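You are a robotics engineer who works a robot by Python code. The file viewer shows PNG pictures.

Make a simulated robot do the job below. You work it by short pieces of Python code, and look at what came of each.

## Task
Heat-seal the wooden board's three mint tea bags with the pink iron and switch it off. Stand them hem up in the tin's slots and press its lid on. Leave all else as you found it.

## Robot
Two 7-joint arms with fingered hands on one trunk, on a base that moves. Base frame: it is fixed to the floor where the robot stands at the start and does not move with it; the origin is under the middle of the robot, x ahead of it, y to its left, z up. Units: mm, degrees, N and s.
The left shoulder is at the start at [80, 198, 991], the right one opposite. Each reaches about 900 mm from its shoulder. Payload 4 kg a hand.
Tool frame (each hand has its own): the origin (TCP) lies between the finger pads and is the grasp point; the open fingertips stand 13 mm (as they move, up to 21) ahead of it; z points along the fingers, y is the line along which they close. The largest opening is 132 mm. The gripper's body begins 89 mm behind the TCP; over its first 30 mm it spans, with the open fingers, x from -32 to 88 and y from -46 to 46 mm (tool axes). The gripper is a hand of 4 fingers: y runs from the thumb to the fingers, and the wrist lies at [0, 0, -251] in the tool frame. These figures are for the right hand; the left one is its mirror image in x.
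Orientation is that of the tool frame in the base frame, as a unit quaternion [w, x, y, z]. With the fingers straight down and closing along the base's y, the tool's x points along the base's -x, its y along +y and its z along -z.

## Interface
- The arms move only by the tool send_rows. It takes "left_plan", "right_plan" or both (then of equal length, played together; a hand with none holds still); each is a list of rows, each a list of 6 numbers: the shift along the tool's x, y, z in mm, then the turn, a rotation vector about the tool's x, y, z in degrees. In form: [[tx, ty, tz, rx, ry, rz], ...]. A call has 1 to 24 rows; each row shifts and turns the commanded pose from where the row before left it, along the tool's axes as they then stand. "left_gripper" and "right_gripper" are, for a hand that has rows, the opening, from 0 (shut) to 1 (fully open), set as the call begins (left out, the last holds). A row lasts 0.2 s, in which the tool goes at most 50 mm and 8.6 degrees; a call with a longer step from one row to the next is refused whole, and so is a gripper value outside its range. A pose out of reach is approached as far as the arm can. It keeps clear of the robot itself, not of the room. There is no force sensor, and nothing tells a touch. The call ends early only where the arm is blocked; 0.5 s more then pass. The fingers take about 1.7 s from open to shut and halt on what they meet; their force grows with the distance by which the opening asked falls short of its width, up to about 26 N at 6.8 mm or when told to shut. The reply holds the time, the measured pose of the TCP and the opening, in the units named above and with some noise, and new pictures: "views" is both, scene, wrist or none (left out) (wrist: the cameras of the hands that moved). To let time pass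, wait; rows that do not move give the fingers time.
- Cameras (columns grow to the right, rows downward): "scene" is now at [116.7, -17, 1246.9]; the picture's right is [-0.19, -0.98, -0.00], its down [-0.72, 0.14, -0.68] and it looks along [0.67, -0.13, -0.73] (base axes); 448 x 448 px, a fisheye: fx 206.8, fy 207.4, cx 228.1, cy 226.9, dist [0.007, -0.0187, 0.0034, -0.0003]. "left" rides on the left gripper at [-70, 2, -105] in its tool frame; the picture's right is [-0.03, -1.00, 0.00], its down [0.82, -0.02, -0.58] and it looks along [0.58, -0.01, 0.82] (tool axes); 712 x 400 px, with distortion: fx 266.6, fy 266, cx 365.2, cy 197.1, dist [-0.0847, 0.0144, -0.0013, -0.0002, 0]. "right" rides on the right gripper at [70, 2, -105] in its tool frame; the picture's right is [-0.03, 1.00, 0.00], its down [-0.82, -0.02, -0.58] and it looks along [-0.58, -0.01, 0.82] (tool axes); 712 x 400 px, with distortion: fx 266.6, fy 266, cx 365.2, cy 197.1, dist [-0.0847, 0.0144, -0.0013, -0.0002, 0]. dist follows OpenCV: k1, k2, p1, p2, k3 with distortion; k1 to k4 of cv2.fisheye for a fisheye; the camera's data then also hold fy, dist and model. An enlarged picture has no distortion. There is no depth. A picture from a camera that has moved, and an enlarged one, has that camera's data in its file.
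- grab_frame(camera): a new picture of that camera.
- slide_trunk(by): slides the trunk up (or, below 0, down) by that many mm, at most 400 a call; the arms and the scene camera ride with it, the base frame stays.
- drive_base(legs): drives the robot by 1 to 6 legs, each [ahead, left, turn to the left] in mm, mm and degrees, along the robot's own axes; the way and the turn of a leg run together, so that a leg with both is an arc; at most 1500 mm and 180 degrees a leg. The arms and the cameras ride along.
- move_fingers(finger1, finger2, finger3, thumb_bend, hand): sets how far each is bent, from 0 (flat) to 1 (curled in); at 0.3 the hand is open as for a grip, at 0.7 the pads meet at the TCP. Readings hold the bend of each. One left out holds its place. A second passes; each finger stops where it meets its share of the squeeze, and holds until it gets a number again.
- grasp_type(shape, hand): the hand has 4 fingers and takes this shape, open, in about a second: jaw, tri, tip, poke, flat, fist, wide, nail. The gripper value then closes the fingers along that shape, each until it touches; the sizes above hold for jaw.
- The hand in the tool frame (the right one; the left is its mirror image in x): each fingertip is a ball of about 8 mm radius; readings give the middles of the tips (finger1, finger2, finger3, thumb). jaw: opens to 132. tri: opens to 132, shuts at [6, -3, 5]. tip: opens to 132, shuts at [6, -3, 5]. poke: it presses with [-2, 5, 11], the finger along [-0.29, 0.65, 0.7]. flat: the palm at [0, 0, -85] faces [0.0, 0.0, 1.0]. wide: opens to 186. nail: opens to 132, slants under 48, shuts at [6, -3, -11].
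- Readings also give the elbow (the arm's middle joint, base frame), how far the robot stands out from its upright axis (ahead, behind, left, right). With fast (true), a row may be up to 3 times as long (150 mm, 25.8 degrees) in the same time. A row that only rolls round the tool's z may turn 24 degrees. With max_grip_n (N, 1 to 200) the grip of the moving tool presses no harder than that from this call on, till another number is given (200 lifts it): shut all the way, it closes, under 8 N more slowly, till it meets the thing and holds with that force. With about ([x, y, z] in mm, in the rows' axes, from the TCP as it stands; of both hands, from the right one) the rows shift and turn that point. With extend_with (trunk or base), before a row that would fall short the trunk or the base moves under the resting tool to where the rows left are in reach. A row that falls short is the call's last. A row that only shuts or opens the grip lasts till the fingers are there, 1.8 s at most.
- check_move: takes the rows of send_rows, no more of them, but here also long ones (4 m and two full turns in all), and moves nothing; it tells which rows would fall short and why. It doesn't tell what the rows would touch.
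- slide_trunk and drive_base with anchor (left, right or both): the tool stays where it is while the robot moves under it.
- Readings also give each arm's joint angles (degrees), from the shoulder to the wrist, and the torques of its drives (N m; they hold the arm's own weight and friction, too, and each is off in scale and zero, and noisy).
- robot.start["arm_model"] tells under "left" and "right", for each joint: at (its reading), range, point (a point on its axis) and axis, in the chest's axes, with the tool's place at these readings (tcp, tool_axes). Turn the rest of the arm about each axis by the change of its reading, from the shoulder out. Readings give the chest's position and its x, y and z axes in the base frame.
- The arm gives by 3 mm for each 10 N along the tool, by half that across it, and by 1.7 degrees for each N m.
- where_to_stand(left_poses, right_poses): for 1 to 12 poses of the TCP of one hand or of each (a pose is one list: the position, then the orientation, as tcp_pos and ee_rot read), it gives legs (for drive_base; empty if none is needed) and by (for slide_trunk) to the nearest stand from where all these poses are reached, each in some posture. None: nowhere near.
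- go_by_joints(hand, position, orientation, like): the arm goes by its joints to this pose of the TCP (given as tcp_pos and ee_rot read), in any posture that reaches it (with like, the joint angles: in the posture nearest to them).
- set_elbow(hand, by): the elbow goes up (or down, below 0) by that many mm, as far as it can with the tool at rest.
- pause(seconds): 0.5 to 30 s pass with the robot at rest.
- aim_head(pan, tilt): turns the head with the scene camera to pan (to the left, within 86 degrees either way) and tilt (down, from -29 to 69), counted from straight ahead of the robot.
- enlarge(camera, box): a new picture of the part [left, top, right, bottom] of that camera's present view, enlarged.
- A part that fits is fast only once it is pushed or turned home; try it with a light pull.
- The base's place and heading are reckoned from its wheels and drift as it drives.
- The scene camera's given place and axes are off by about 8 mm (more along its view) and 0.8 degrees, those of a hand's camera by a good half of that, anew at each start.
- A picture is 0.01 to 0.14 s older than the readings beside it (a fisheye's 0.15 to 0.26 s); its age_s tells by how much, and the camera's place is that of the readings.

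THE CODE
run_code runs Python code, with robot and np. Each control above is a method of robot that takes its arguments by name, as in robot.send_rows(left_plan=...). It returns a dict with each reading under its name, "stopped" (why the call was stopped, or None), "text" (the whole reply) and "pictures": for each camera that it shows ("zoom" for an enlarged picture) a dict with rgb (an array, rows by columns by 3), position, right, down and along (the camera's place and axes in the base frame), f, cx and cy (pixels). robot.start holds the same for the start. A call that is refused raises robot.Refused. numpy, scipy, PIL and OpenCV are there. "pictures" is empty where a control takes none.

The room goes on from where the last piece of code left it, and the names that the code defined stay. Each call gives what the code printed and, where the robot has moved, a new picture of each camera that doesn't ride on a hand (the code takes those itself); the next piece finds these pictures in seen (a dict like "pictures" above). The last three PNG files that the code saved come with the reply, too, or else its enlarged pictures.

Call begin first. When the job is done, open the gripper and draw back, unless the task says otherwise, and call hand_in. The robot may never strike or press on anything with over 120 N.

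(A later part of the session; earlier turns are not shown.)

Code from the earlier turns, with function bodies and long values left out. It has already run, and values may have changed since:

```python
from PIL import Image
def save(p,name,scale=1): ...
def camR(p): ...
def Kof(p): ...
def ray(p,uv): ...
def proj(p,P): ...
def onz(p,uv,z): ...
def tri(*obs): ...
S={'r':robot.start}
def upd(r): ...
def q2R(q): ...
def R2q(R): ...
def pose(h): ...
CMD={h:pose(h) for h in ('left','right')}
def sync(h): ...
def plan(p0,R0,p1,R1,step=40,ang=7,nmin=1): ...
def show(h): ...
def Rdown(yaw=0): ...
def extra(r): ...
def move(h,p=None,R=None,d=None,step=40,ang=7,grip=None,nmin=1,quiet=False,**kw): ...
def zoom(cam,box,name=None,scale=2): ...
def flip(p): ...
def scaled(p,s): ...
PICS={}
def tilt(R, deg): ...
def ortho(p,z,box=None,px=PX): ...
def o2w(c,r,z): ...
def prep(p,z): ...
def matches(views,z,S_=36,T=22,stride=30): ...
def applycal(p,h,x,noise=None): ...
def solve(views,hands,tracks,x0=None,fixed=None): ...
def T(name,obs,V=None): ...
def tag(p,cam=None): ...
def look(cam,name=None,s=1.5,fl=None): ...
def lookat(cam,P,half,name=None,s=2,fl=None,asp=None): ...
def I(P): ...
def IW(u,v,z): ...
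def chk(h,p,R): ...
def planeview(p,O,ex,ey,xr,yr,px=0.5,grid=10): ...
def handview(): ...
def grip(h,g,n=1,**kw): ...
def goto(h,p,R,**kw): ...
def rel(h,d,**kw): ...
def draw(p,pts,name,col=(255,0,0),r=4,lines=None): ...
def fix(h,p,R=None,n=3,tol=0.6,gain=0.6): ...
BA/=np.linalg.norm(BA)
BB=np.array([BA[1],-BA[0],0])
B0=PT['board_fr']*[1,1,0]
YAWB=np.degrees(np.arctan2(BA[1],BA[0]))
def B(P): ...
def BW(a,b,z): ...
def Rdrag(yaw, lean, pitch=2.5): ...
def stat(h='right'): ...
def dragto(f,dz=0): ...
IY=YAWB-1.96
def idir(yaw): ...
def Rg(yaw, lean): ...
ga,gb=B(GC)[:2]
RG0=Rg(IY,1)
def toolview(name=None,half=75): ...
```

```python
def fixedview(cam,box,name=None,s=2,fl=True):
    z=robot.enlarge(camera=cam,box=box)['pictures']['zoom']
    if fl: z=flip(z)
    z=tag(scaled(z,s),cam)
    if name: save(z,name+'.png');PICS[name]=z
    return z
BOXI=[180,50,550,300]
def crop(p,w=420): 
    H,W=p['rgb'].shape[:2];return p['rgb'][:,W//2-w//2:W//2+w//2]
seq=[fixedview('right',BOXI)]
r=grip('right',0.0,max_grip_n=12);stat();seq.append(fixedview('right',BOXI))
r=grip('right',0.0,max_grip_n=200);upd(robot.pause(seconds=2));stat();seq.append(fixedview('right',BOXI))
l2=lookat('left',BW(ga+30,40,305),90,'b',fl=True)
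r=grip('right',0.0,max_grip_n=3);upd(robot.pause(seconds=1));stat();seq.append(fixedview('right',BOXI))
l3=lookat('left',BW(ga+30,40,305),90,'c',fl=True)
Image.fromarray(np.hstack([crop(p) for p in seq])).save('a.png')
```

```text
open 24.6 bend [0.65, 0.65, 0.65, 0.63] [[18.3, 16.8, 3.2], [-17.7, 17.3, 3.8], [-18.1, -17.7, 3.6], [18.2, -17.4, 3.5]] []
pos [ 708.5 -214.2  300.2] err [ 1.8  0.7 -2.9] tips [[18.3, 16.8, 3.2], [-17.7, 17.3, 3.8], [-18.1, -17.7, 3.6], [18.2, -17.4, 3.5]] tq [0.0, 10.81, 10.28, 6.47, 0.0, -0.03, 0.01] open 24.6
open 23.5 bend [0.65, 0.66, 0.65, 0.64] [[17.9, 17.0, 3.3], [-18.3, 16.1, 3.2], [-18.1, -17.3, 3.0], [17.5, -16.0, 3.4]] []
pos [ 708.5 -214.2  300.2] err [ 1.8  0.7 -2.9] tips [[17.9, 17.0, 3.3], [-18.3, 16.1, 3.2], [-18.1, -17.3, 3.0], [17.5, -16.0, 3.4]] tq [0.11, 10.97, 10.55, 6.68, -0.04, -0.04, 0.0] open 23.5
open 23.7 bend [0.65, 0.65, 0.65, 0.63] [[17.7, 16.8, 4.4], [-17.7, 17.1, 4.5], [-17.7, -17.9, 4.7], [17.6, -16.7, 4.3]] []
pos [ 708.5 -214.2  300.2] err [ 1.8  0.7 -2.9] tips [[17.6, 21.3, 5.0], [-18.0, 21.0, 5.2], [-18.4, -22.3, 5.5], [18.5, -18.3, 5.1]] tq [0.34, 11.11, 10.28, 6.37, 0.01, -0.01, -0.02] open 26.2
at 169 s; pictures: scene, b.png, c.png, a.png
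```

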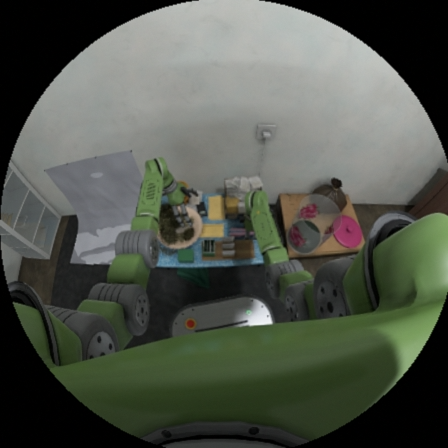

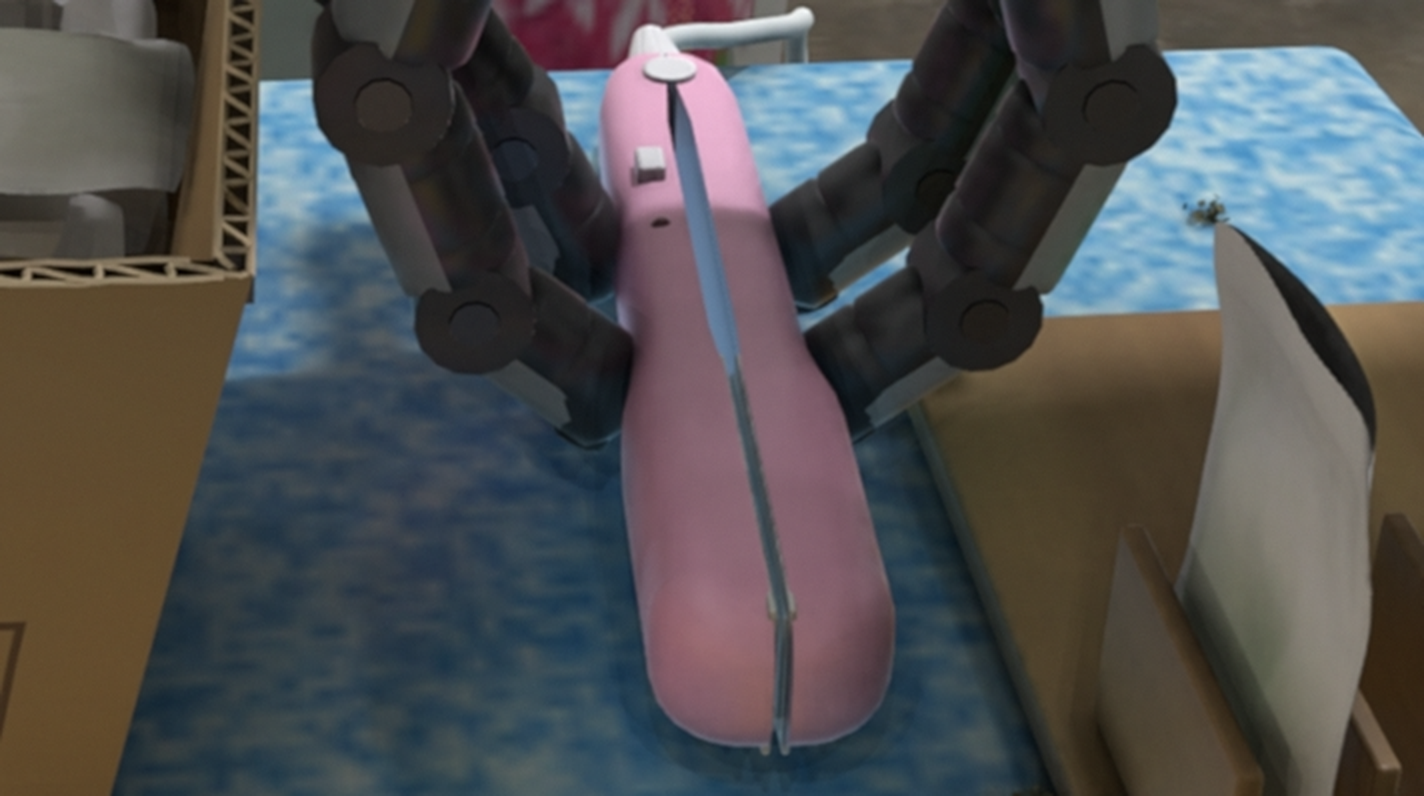

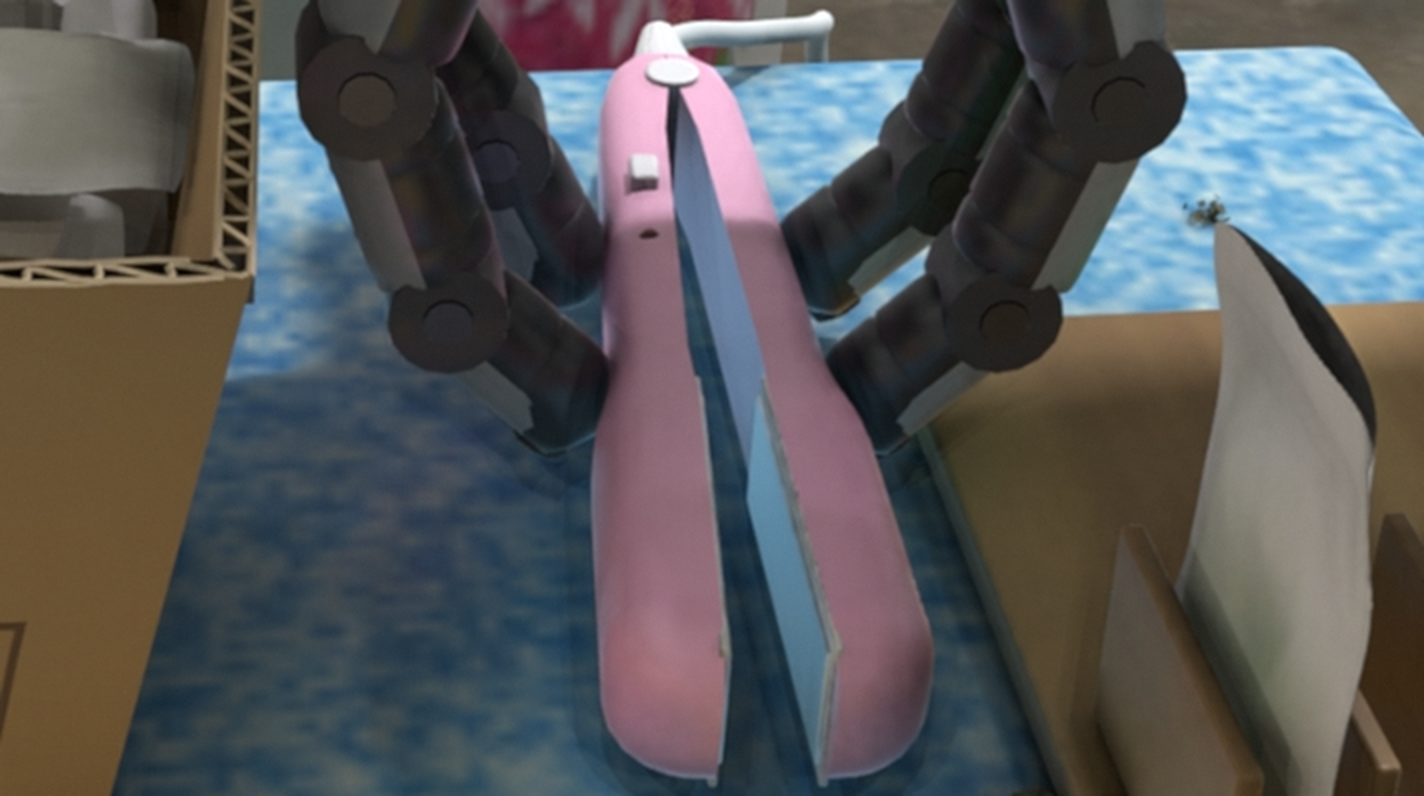

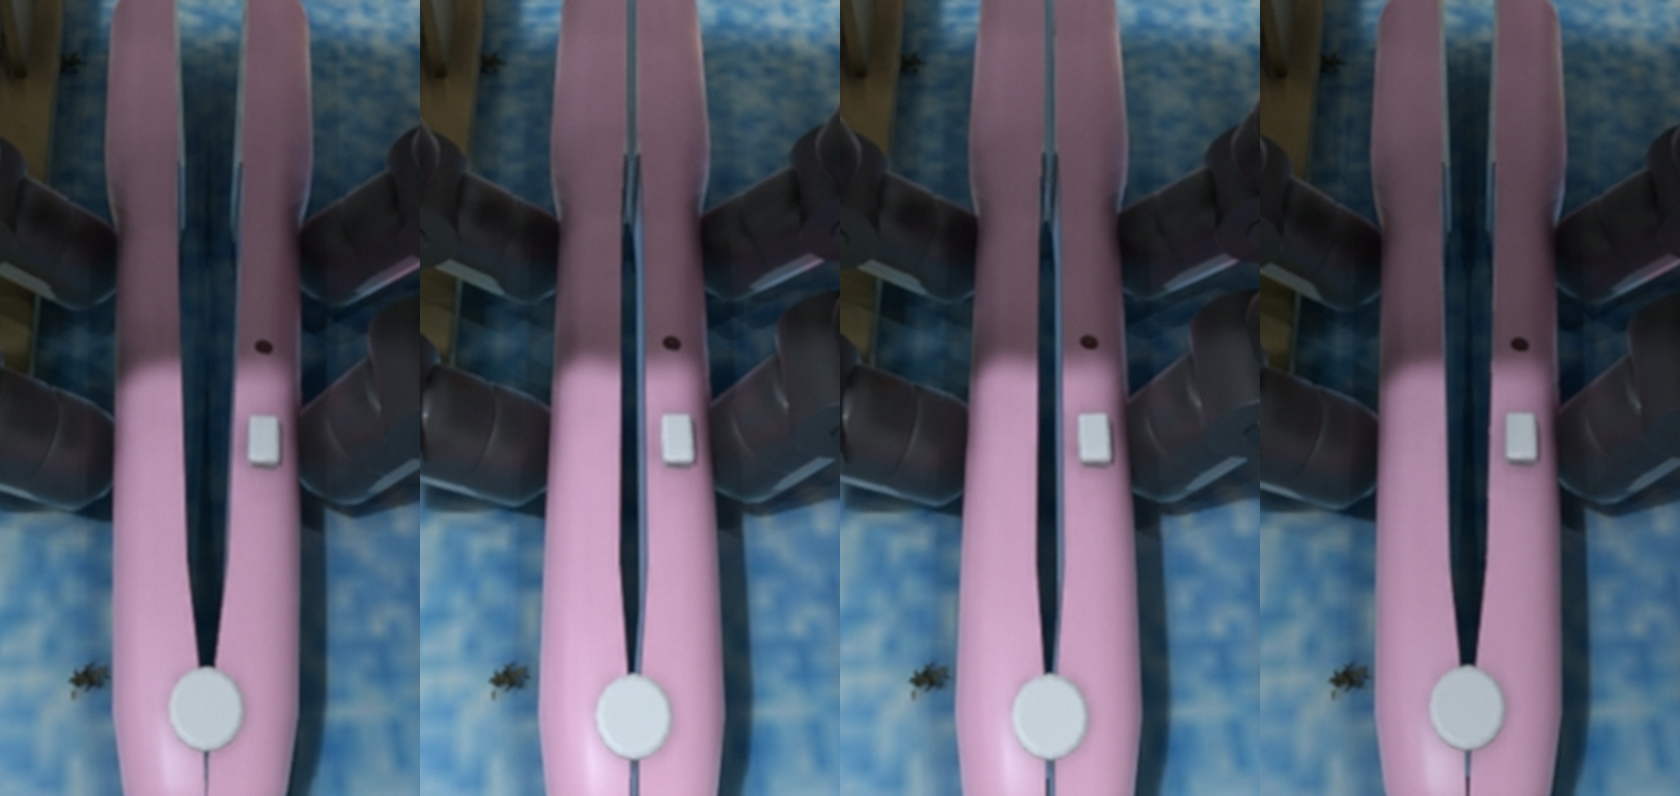

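```python
move('right',d=-1.5*BB+[0,0,7],step=3,quiet=True)
move('right',d=-5*BB+[0,0,15],step=5,quiet=True)
move('right',d=-5*BB+[0,0,65],step=10,quiet=True);stat()
BOXI=[190,90,540,340]
seq=[fixedview('right',BOXI)]
RO2=tilt(Rdown(YAWB),40)
chk('left',BW(265,-44,385),RO2)
```

```text
pos [ 697.1 -211.2  388.2] err [ 1.7  1.8 -1.9] tips [[17.6, 21.3, 5.0], [-17.5, 21.2, 6.1], [-18.5, -23.7, 5.3], [17.4, -20.2, 4.6]] tq [0.34, 10.23, 10.93, 6.35, -0.11, 0.03, -0.05] open 25.5
left hand would fall short: row 1 (row 1: joint 5 at its end (1 is at the shoulder); short by 86.0 mm and 13.0 degrees; another posture of the arm reaches the last pose; with extend_with the robot looks for a place from which the rows are in reach)
left fingertips at the last pose, as now bent (base frame): [[605.0, 69.0, 370.0], [601.0, 41.0, 393.0], [746.0, 16.0, 393.0], [751.0, 44.0, 370.0]]
at 173 s; pictures: scene, 315_zoom.png
```

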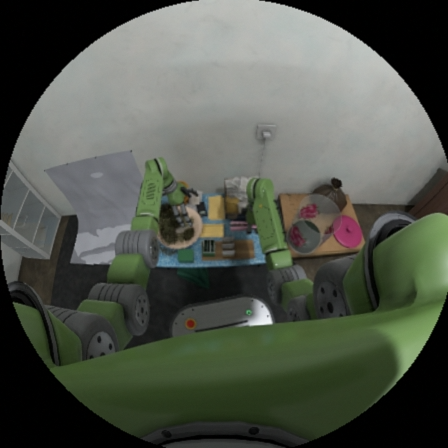

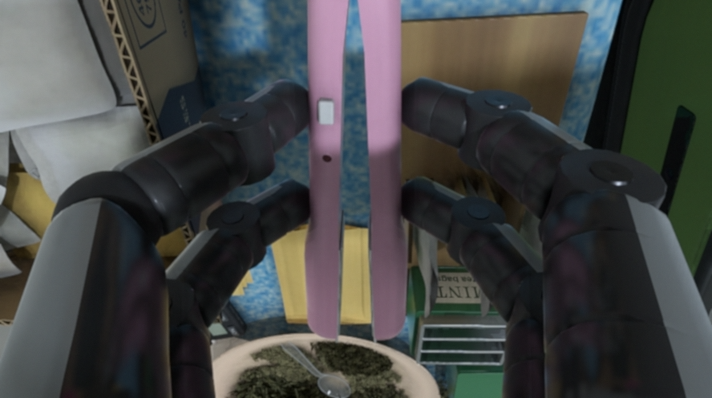

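```python
move('left',BW(270,-44,430),RO2,step=25)
goto('left',BW(265,-44,385),RO2,step=15)
bag0=lookat('left',BW(118,-44,335),75,'a',fl=True)
RS=Rdown(YAWB)
goto('right',BW(118-59,-44,385),RS,step=10,ang=2)
s1=lookat('left',BW(118,-44,360),75,'b',fl=True)
s2=fixedview('right',BOXI,'c');stat()
```

```text
['left hand out of reach, approached as far as the arm can: row 4 (row 4: joint 5 at its end (1 is at the shoulder); short by 10.0 mm and 2.0 degrees)', "left joints allow a turn about the tool's z of: [120.0, -220.0]"]
['left hand out of reach, approached as far as the arm can: row 4 (row 4: joint 5 at its end (1 is at the shoulder); short by 10.0 mm and 2.0 degrees)', "left joints allow a turn about the tool's z of: [120.0, -220.0]"]
left t 174.1 pos [729.3  44.2 430.6] err [0. 0. 0.] rot err [0. 0. 0.] open 131.6
Traceback (most recent call last):
  File "code50", line 2, in <module>
    move('left',BW(270,-44,430),RO2,step=25)
    ~~~~^^^^^^^^^^^^^^^^^^^^^^^^^^^^^^^^^^^^
  File "code5", line 20, in move
    print(ex); sync(h); show(h); raise RuntimeError('move fell short')
                                 ^^^^^^^^^^^^^^^^^^^^^^^^^^^^^^^^^^^^^
RuntimeError: move fell short
at 174 s; pictures: scene
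```

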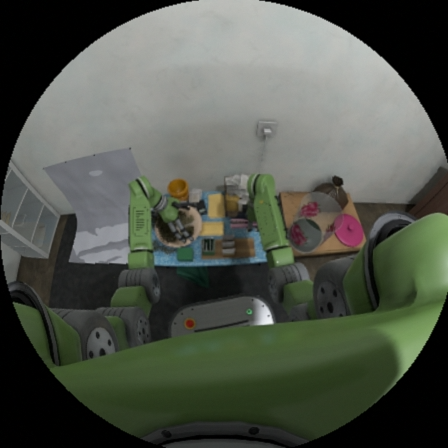

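```python
print(S['r']['left_joint angles'])
def ok(h,p,R):
    p0,R0=CMD[h]
    r=robot.check_move(**{h+'_plan':plan(p0,R0,p,R,step=60,ang=10)});return r['text'].startswith('every row'),r['text'].split('\n')[0]
for t in (36,33,30,27,24):
    print(t,ok('left',BW(262,-44,372),tilt(Rdown(YAWB),t)))
```

```text
[-3.1, 11.8, 21.7, 67.7, 164.2, 131.5, -50.5]
36 (False, 'left hand would fall short: row 1, 2 (row 1: joint 5 at its end (1 is at the shoulder); short by 21.0 mm and 1.0 degrees; another posture of the arm reaches the last pose; with extend_with the robot looks for a place from which the rows are in reach)')
33 (False, 'left hand would fall short: row 1, 2 (row 1: joint 5 at its end (1 is at the shoulder); short by 14.0 mm and 1.0 degrees; another posture of the arm reaches the last pose; with extend_with the robot looks for a place from which the rows are in reach)')
30 (False, 'left hand would fall short: row 2 (row 2: joint 5 at its end (1 is at the shoulder); short by 37.0 mm and 2.0 degrees; another posture of the arm reaches the last pose; with extend_with the robot looks for a place from which the rows are in reach)')
27 (True, 'every row is in reach')
24 (True, 'every row is in reach')
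at 174 s; pictures: scene
```

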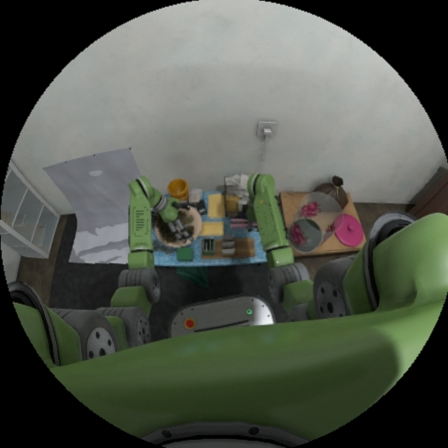

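```python
RO2=tilt(Rdown(YAWB),26)
move('left',BW(268,-20,425),RO2,step=25,ang=3)
goto('left',BW(265,-44,372),RO2,step=15)
bag0=lookat('left',BW(118,-44,335),75,'a',fl=True)
RS=Rdown(YAWB)
goto('right',BW(118-59,-44,385),RS,step=10,ang=2)
s1=lookat('left',BW(118,-44,360),75,'b',fl=True)
s2=fixedview('right',BOXI,'c');stat();print(B(s1['position']))
```

```text
["left joints allow a turn about the tool's z of: [130.0, -220.0]"]
left t 175.2 pos [702.   45.2 425.8] err [1.5 0.7 0.8] rot err [-0.3 -0.2  0.2] open 131.6
left at [677.3  44.6 371.7] off [ 1.  -0.9 -0.3] rot [ 0.3 -0.   0.1]
right at [ 641.7 -156.3  384.7] off [-0.2  1.3 -0.3] rot [-0.2 -0.1 -0.2]
pos [ 641.7 -156.3  384.7] err [ 0.1  1.7 -1.5] tips [[17.5, 19.8, 5.1], [-18.5, 20.2, 4.6], [-18.8, -21.5, 4.8], [17.8, -19.2, 4.6]] tq [-0.08, 7.0, 10.63, 6.86, 0.06, -0.06, 0.05] open 25.9
[375.6 -46.5 440.8]
at 182 s; pictures: scene, a.png, b.png, c.png
```

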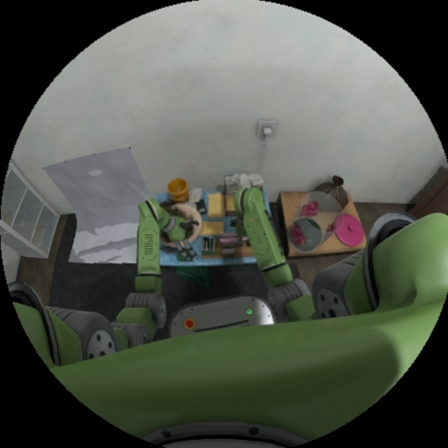

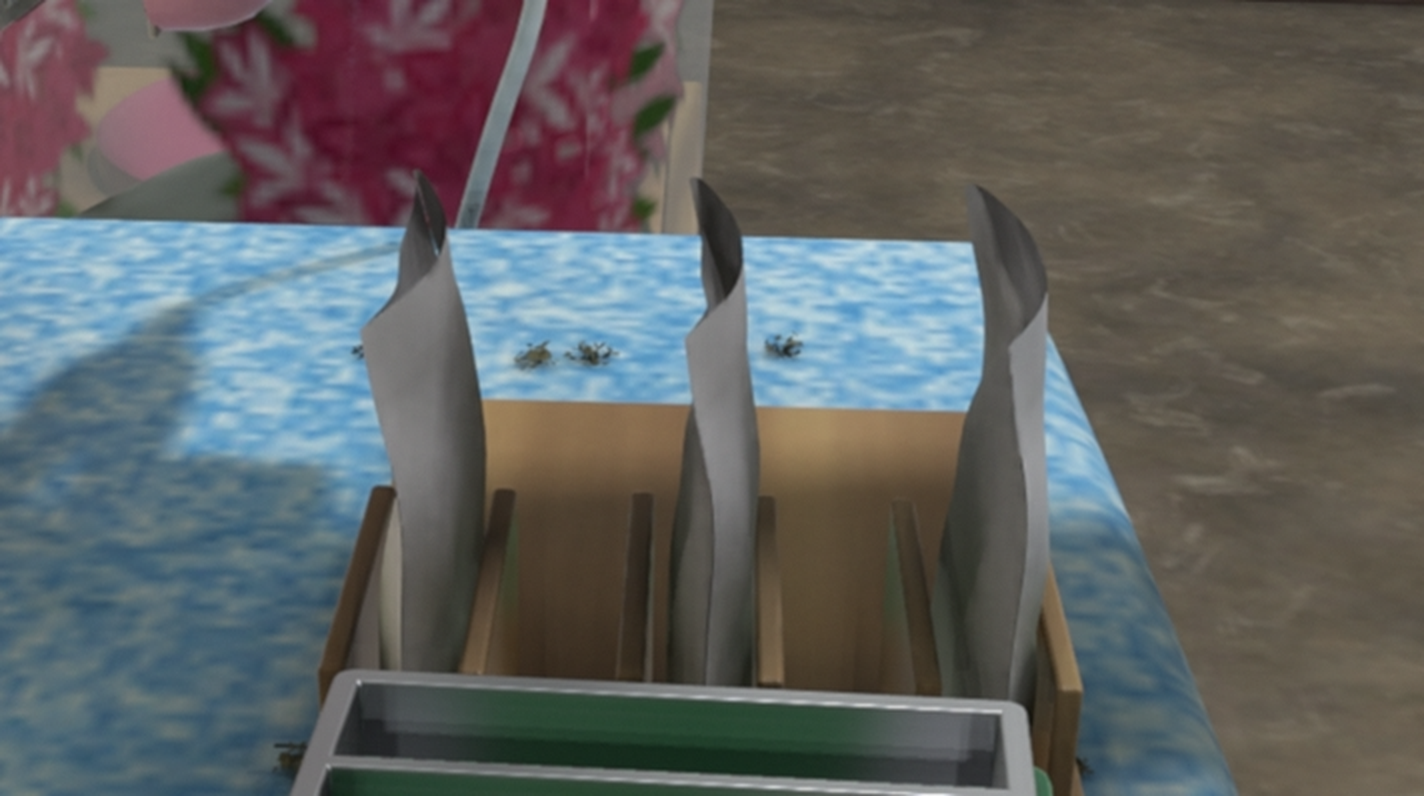

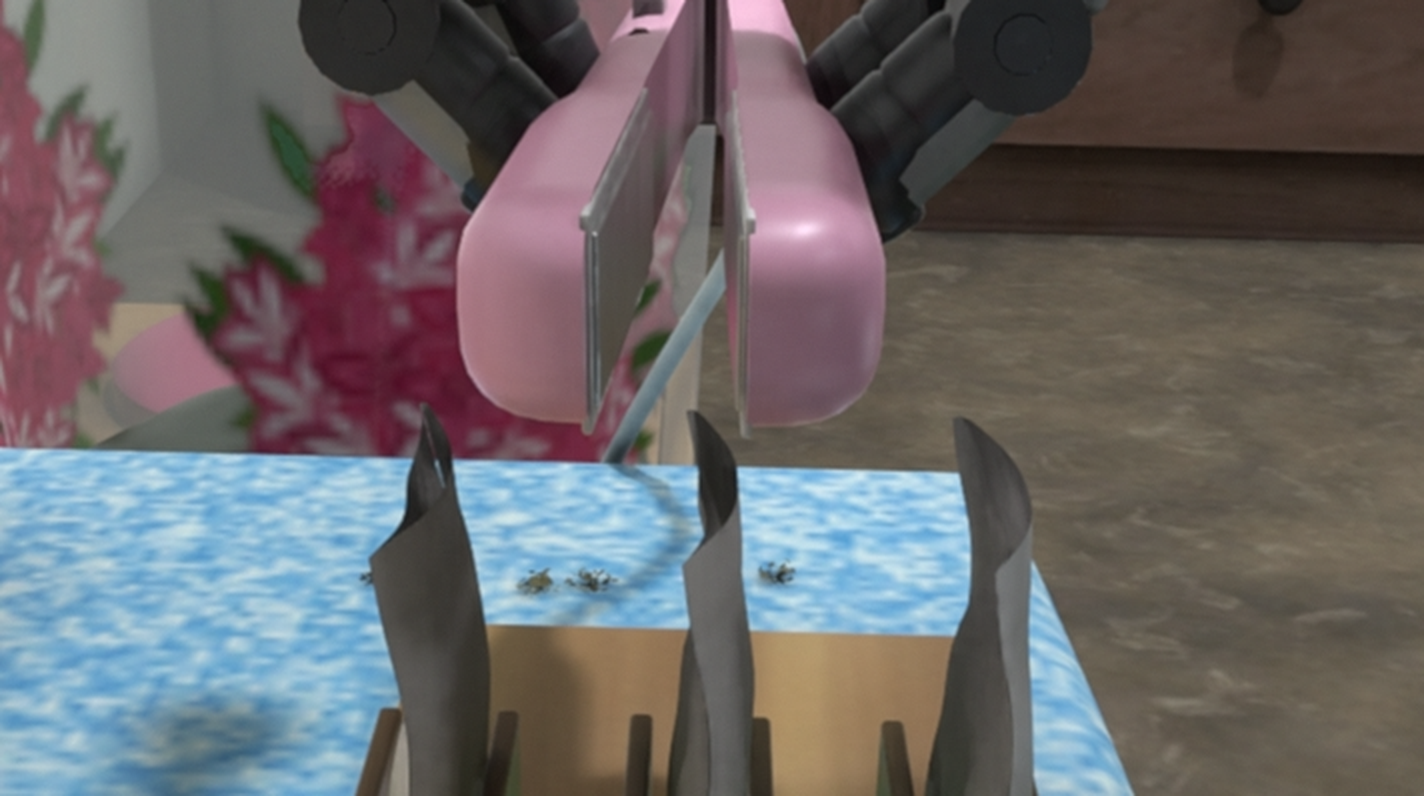

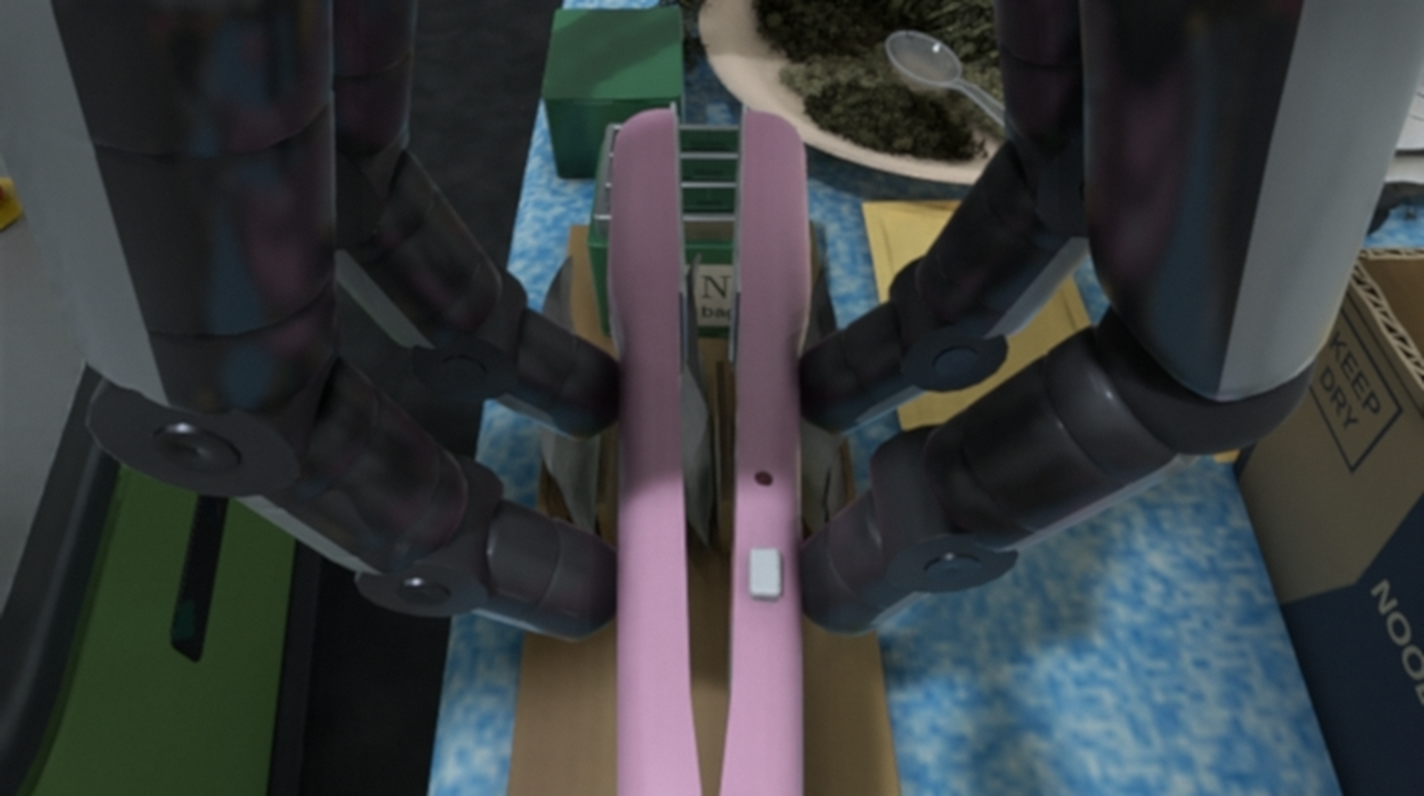

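```python
def plates(sl,sr,obs):
    p,R=sr['tcp']['right'];out={}
    for n,(ul,ur) in obs.items():
        P,e=tri((sl,ul),(sr,ur));out[n]=P;print(n,B(P),'tool',R.inv().apply(P-p),e)
    return out
o=plates(s1,s2,{'ft':((588,220),(745,106)),'nt':((750,222),(674,104)),'fi':((647,90),(737,293)),'ni':((734,90),(684,293))})
def ona(p,uv,a):
    o_,d=ray(p,uv);t=(a-(o_-B0)@BA)/(d@BA);return B(o_+t*d)
print('bottom tips',ona(s1,(590,432),B(o['ft'])[0]),ona(s1,(744,436),B(o['nt'])[0]))
print('bag2 corners',ona(s1,(684,565),143.4),ona(s1,(693,411),92.8),'bulge',ona(s1,(738,490),118),ona(s1,(703,490),118))
print('bag3',ona(s1,(371,560),143.2),ona(s1,(425,404),93.3),ona(s1,(455,480),118))
print('bag1',ona(s1,(997,571),143.3),ona(s1,(958,418),93.1),ona(s1,(1031,510),118))
print('racks',[ona(bag0,uv,95) for uv in [(384,488),(505,491),(642,494),(767,498),(903,503)]])
```

```text
ft [148.5 -34.1 386.8] tool [-88.4 -10.   -2.5] [0.6 0.6]
nt [149.4 -49.2 387.2] tool [-89.1   5.1  -2.8] [0.4 0.4]
fi [ 91.  -38.1 387.7] tool [-30.8  -6.2  -3.1] [0.2 0.2]
ni [ 91.1 -47.5 387.9] tool [-30.8   3.2  -3.3] [0.5 0.5]
bottom tips [148.5 -34.9 366.7] [149.4 -49.7 366.9]
bag2 corners [143.4 -44.2 351.4] [ 92.8 -44.3 351.4] bulge [118.  -49.7 350.5] [118.  -45.8 350.4]
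bag3 [143.2 -12.4 350.9] [ 93.3 -12.4 351.5] [118.  -18.4 350.8]
bag1 [143.3 -75.9 351.6] [ 93.1 -75.9 351.5] [118.  -82.2 349.1]
racks [array([ 95. ,  -7.1, 312.3]), array([ 95. , -21.9, 312.3]), array([ 95. , -38.7, 312.4]), array([ 95. , -53.9, 312.4]), array([ 95. , -70.6, 312.2])]
at 182 s; pictures: none, as the robot has not moved
```

```python
PC=np.array([-59.9,-2.0,17.3]);RS=Rdown(YAWB+1)
BAGB={1:-78.3,2:-46.4,3:-14.7}
def plate_at(b,z,a=118.2,**kw): goto('right',BW(a,b,z)-RS.apply(PC),RS,**kw)
plate_at(BAGB[2],356,step=5)
a=lookat('left',BW(118,-46,350),60,'a',fl=True)
move('right',d=[0,0,-15],step=2,quiet=True);stat()
print('plate bottom',B(pose('right')[0]+pose('right')[1].apply(PC)))
b=lookat('left',BW(118,-46,345),60,'b',fl=True)
BOXP=[300,190,430,300]
c=fixedview('right',BOXP,'c')
```

```text
right at [ 639.6 -159.4  372.2] off [ 1.1 -1.7 -1.1] rot [-0.4  0.1  0. ]
pos [ 639.  -159.9  358.6] err [ 1.9 -0.8 -1.1] tips [[17.5, 19.8, 5.1], [-17.8, 21.1, 4.4], [-18.3, -23.3, 5.6], [18.2, -20.3, 6.6]] tq [0.32, 7.65, 10.69, 6.65, 0.06, -0.05, 0.02] open 25.7
plate bottom [116.  -45.6 340.9]
at 186 s; pictures: scene, a.png, b.png, c.png
```

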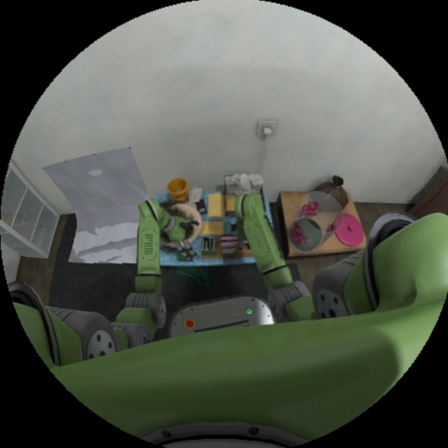

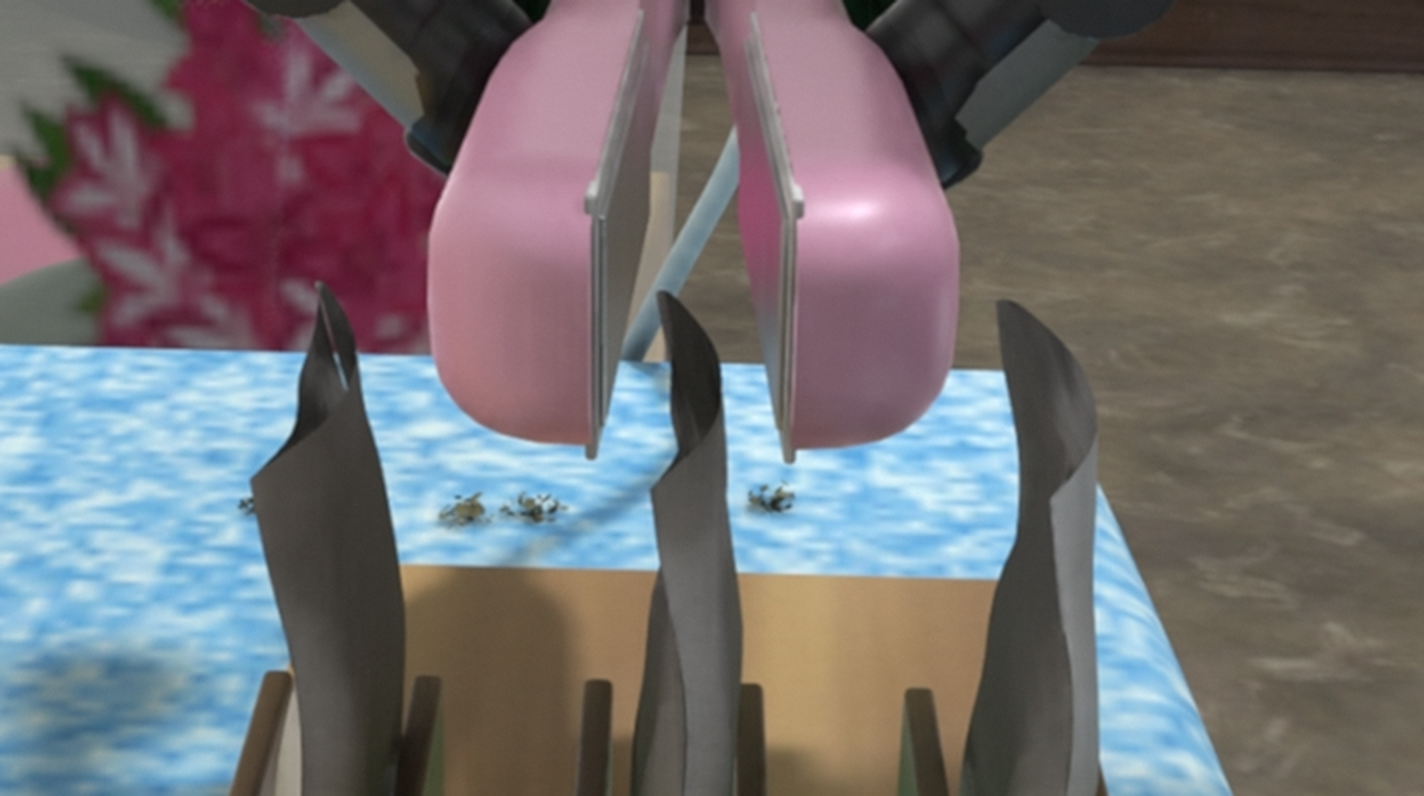

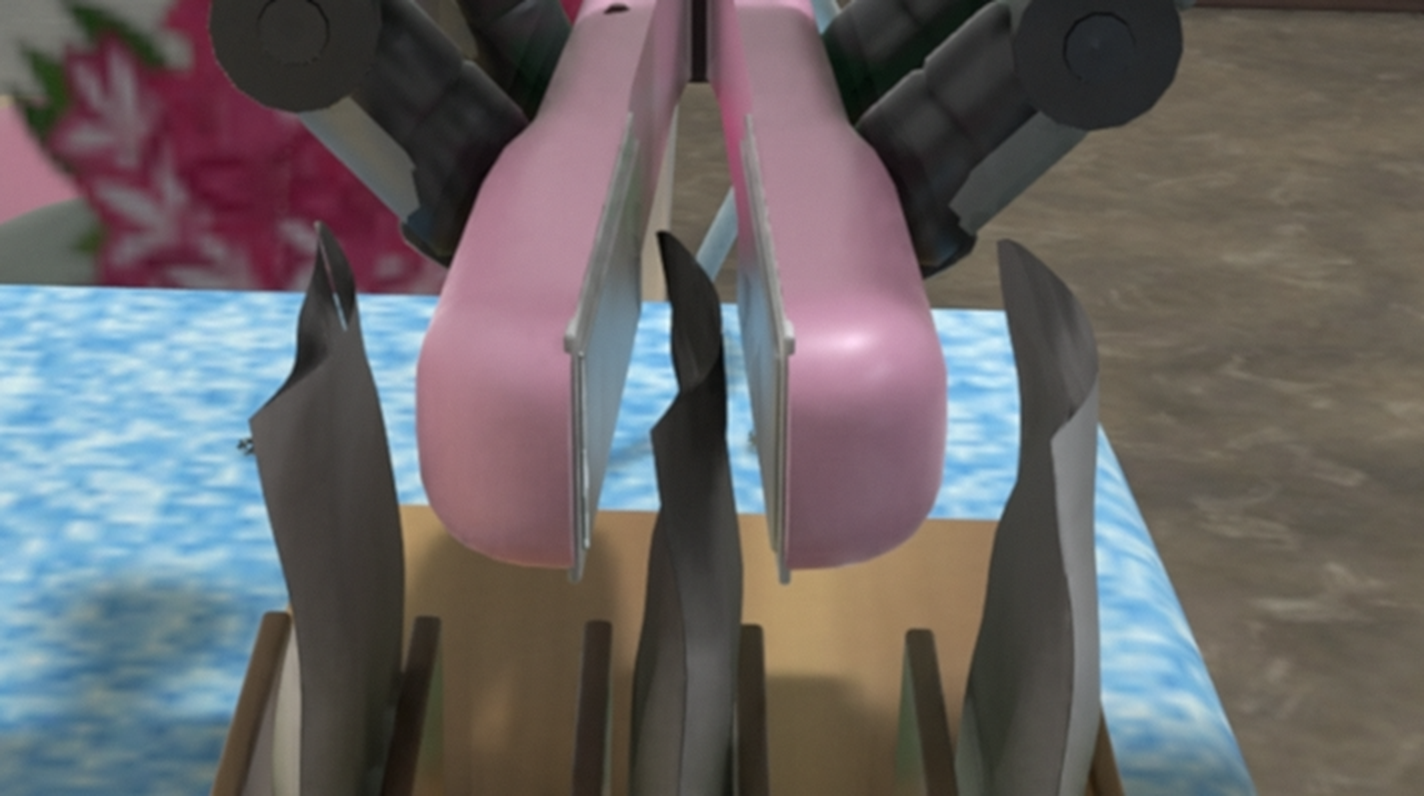

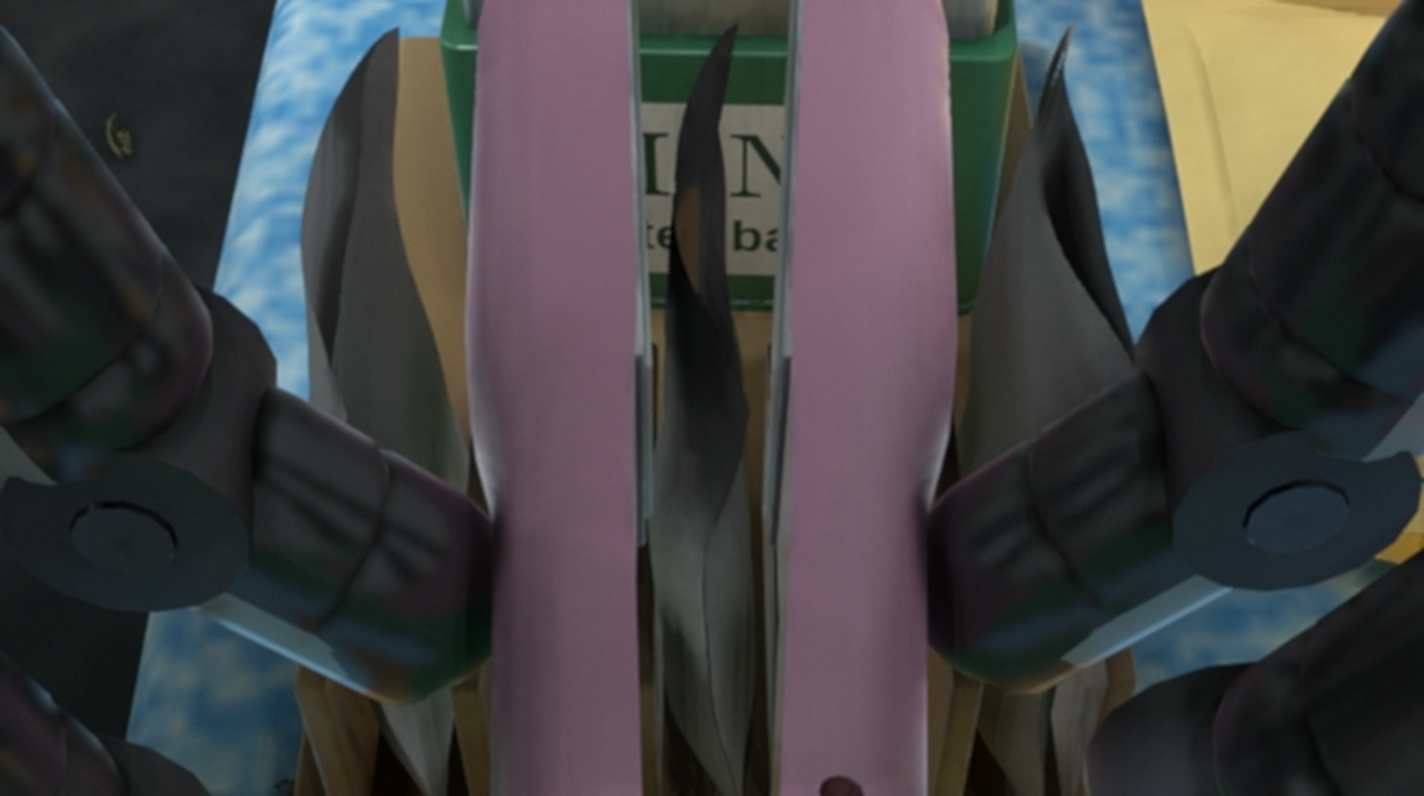

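```python
def pb(): 
    p,R=pose('right');return B(p+R.apply(PC))
move('right',d=2.2*BA-0.7*BB,quiet=True);print(pb())
r=grip('right',0.0,max_grip_n=8);upd(robot.pause(seconds=0.5));stat()
b=lookat('left',BW(118,-46,345),60,'a',fl=True)
c=fixedview('right',BOXP,'b')
r=grip('right',0.0,max_grip_n=3);upd(robot.pause(seconds=1));stat();print(pb())
b2_=lookat('left',BW(118,-46,345),60,'c',fl=True)
```

```text
[120.2 -45.7 341. ]
open 24.8 bend [0.64, 0.64, 0.64, 0.63] [[18.0, 17.8, 3.8], [-18.8, 17.9, 4.0], [-17.8, -17.9, 3.3], [18.2, -16.9, 3.5]] []
pos [ 639.5 -155.9  358.7] err [ 2.7  0.9 -1. ] tips [[18.0, 17.8, 3.8], [-18.8, 17.9, 4.0], [-17.8, -17.9, 3.3], [18.2, -16.9, 3.5]] tq [0.05, 7.32, 10.48, 6.55, 0.02, 0.01, -0.01] open 24.5
open 24.3 bend [0.64, 0.64, 0.63, 0.63] [[18.3, 19.1, 3.9], [-16.9, 19.0, 4.6], [-17.7, -19.7, 3.3], [17.6, -18.2, 4.3]] []
pos [ 639.5 -155.9  358.7] err [ 2.7  0.9 -1. ] tips [[17.4, 20.0, 4.8], [-17.9, 20.9, 4.3], [-18.1, -21.4, 5.2], [18.3, -19.6, 6.3]] tq [0.27, 7.4, 10.66, 6.75, -0.04, 0.0, 0.0] open 26.4
[120.  -45.7 340.9]
at 189 s; pictures: scene, a.png, b.png, c.png
```

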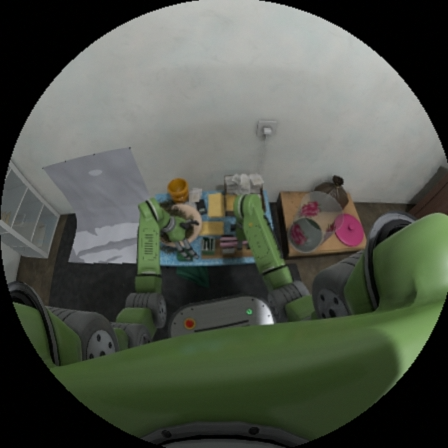

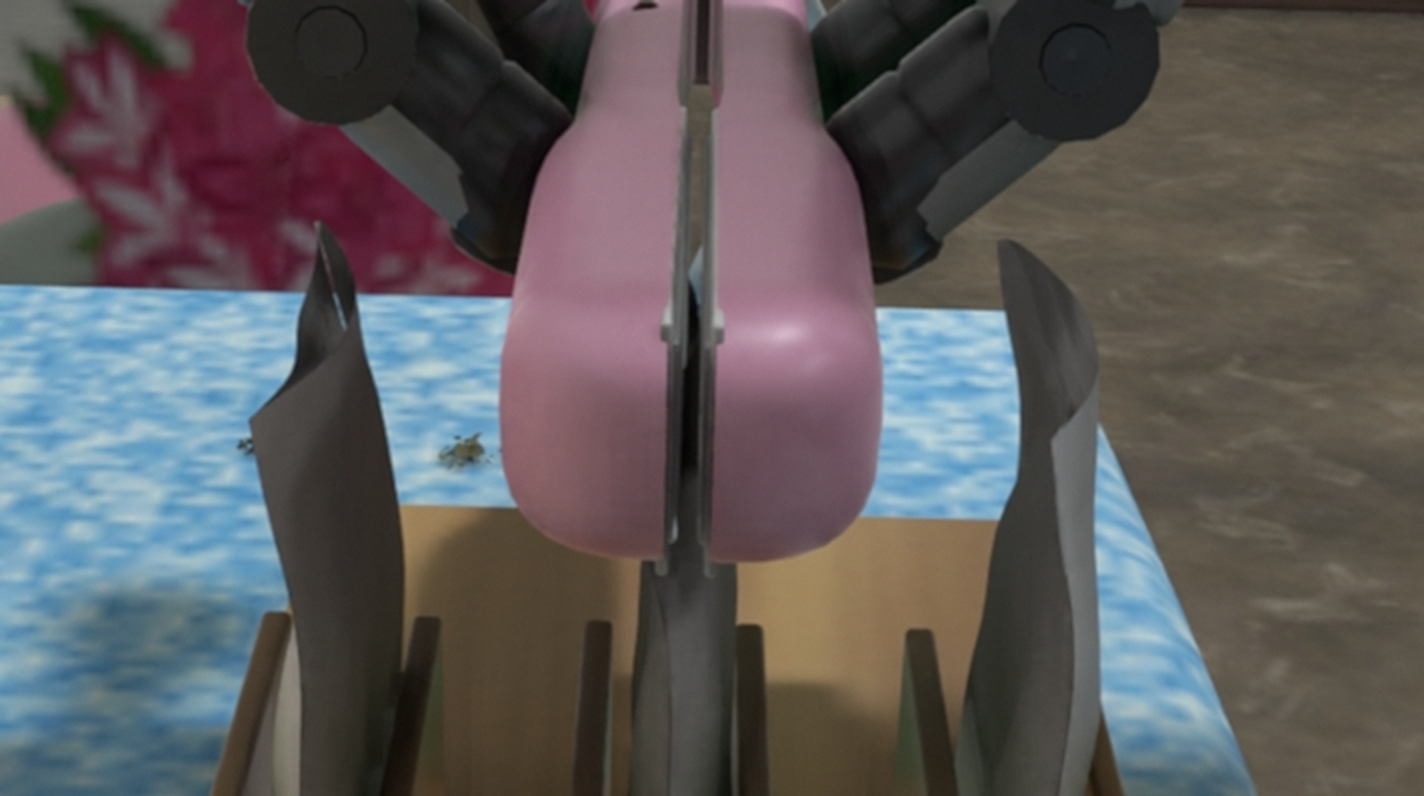

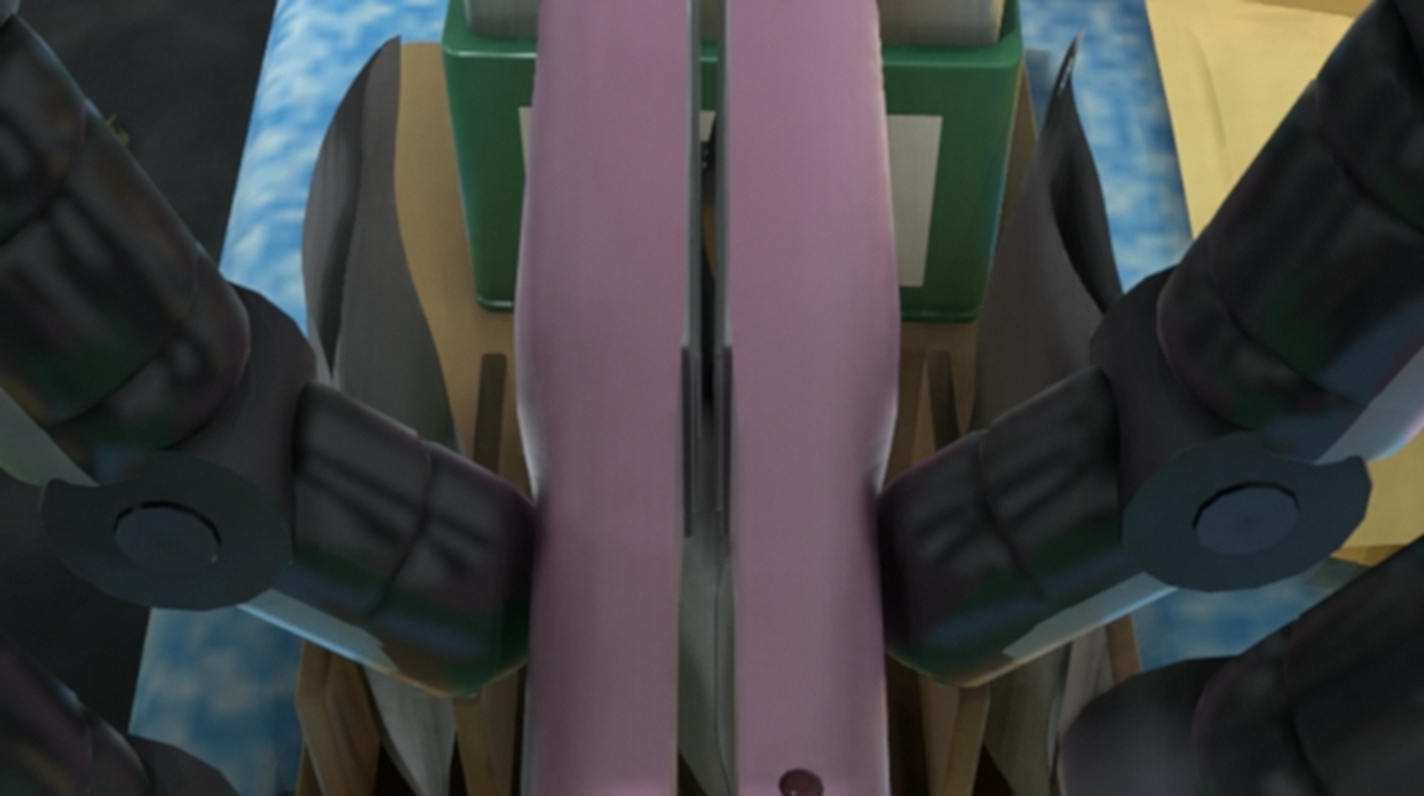

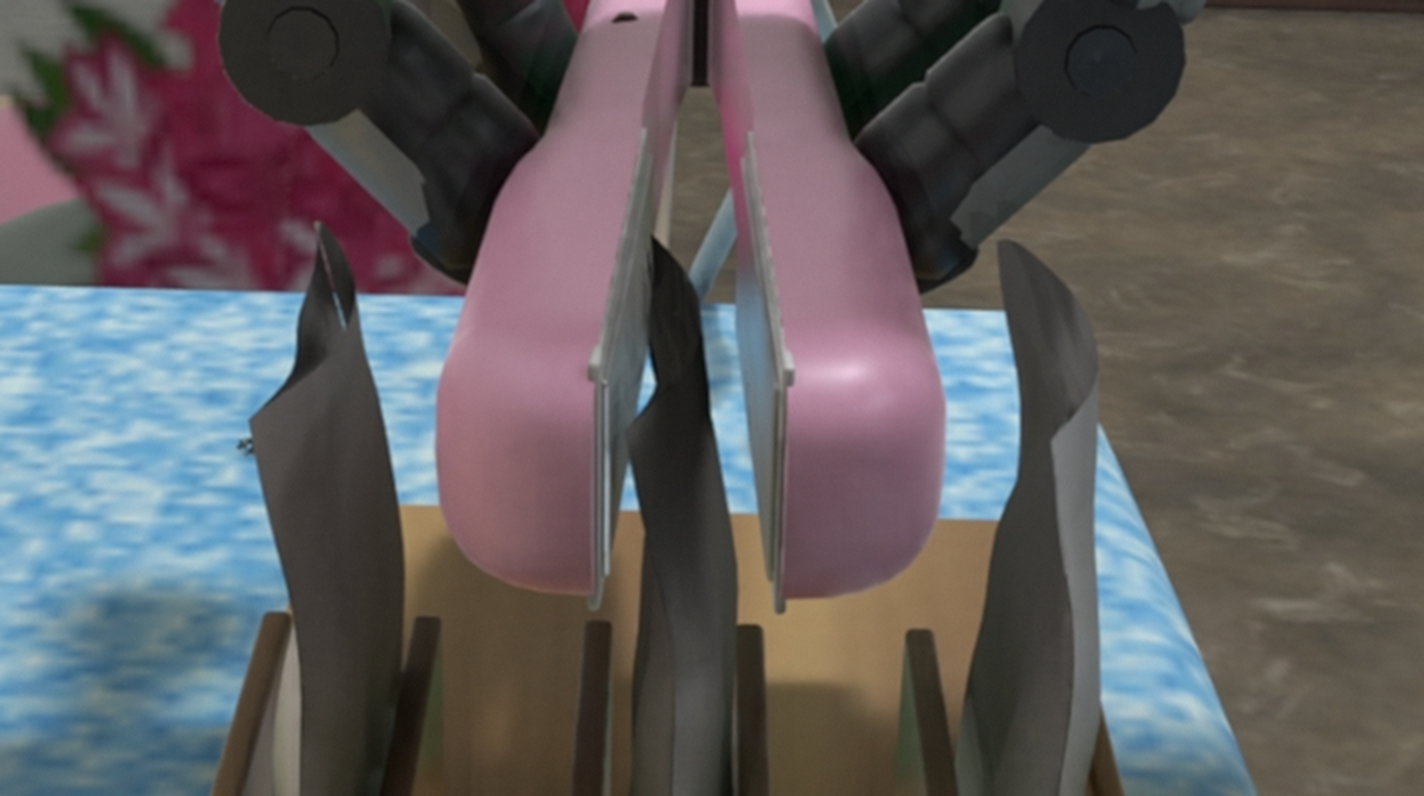

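```python
ims=[]
def lv(b=-46,z=345,half=60,name=None): return lookat('left',BW(118,b,z),half,name,fl=True)
move('right',d=-1.2*BB-1.0*BA+[0,0,-4],step=2,quiet=True);print(pb())
ims.append(lv())
r=grip('right',0.0,max_grip_n=7);upd(robot.pause(seconds=0.7));stat()
ims.append(lv())
r=grip('right',0.0,max_grip_n=3);upd(robot.pause(seconds=1));stat();print(pb())
ims.append(lv())
Image.fromarray(np.hstack([crop(p,560) for p in ims])).save('a.png')
print(ona(ims[0],(595,610),149))
```

```text
[119.2 -47.7 334.7]
open 25.0 bend [0.63, 0.63, 0.63, 0.63] [[17.8, 19.2, 5.1], [-17.9, 20.3, 4.2], [-17.8, -21.1, 3.4], [18.4, -18.0, 5.0]] []
pos [ 637.4 -156.4  352.7] err [ 2.   1.2 -3. ] tips [[17.8, 19.2, 5.1], [-17.9, 20.3, 4.2], [-17.8, -21.1, 3.4], [18.4, -18.0, 5.0]] tq [0.24, 7.23, 10.53, 6.34, 0.01, 0.03, 0.03] open 24.9
open 25.0 bend [0.63, 0.63, 0.62, 0.63] [[18.3, 19.8, 4.1], [-17.9, 20.3, 4.2], [-17.9, -21.2, 4.8], [18.1, -19.0, 5.1]] []
pos [ 637.4 -156.4  352.5] err [ 2.   1.2 -3.2] tips [[17.7, 19.6, 5.6], [-18.6, 21.1, 4.9], [-18.0, -22.1, 4.9], [18.1, -19.0, 5.1]] tq [0.07, 7.53, 10.42, 6.56, -0.02, 0.06, 0.0] open 25.5
[119.2 -47.7 334.7]
[149.  -39.9 338.2]
at 193 s; pictures: scene, a.png
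```

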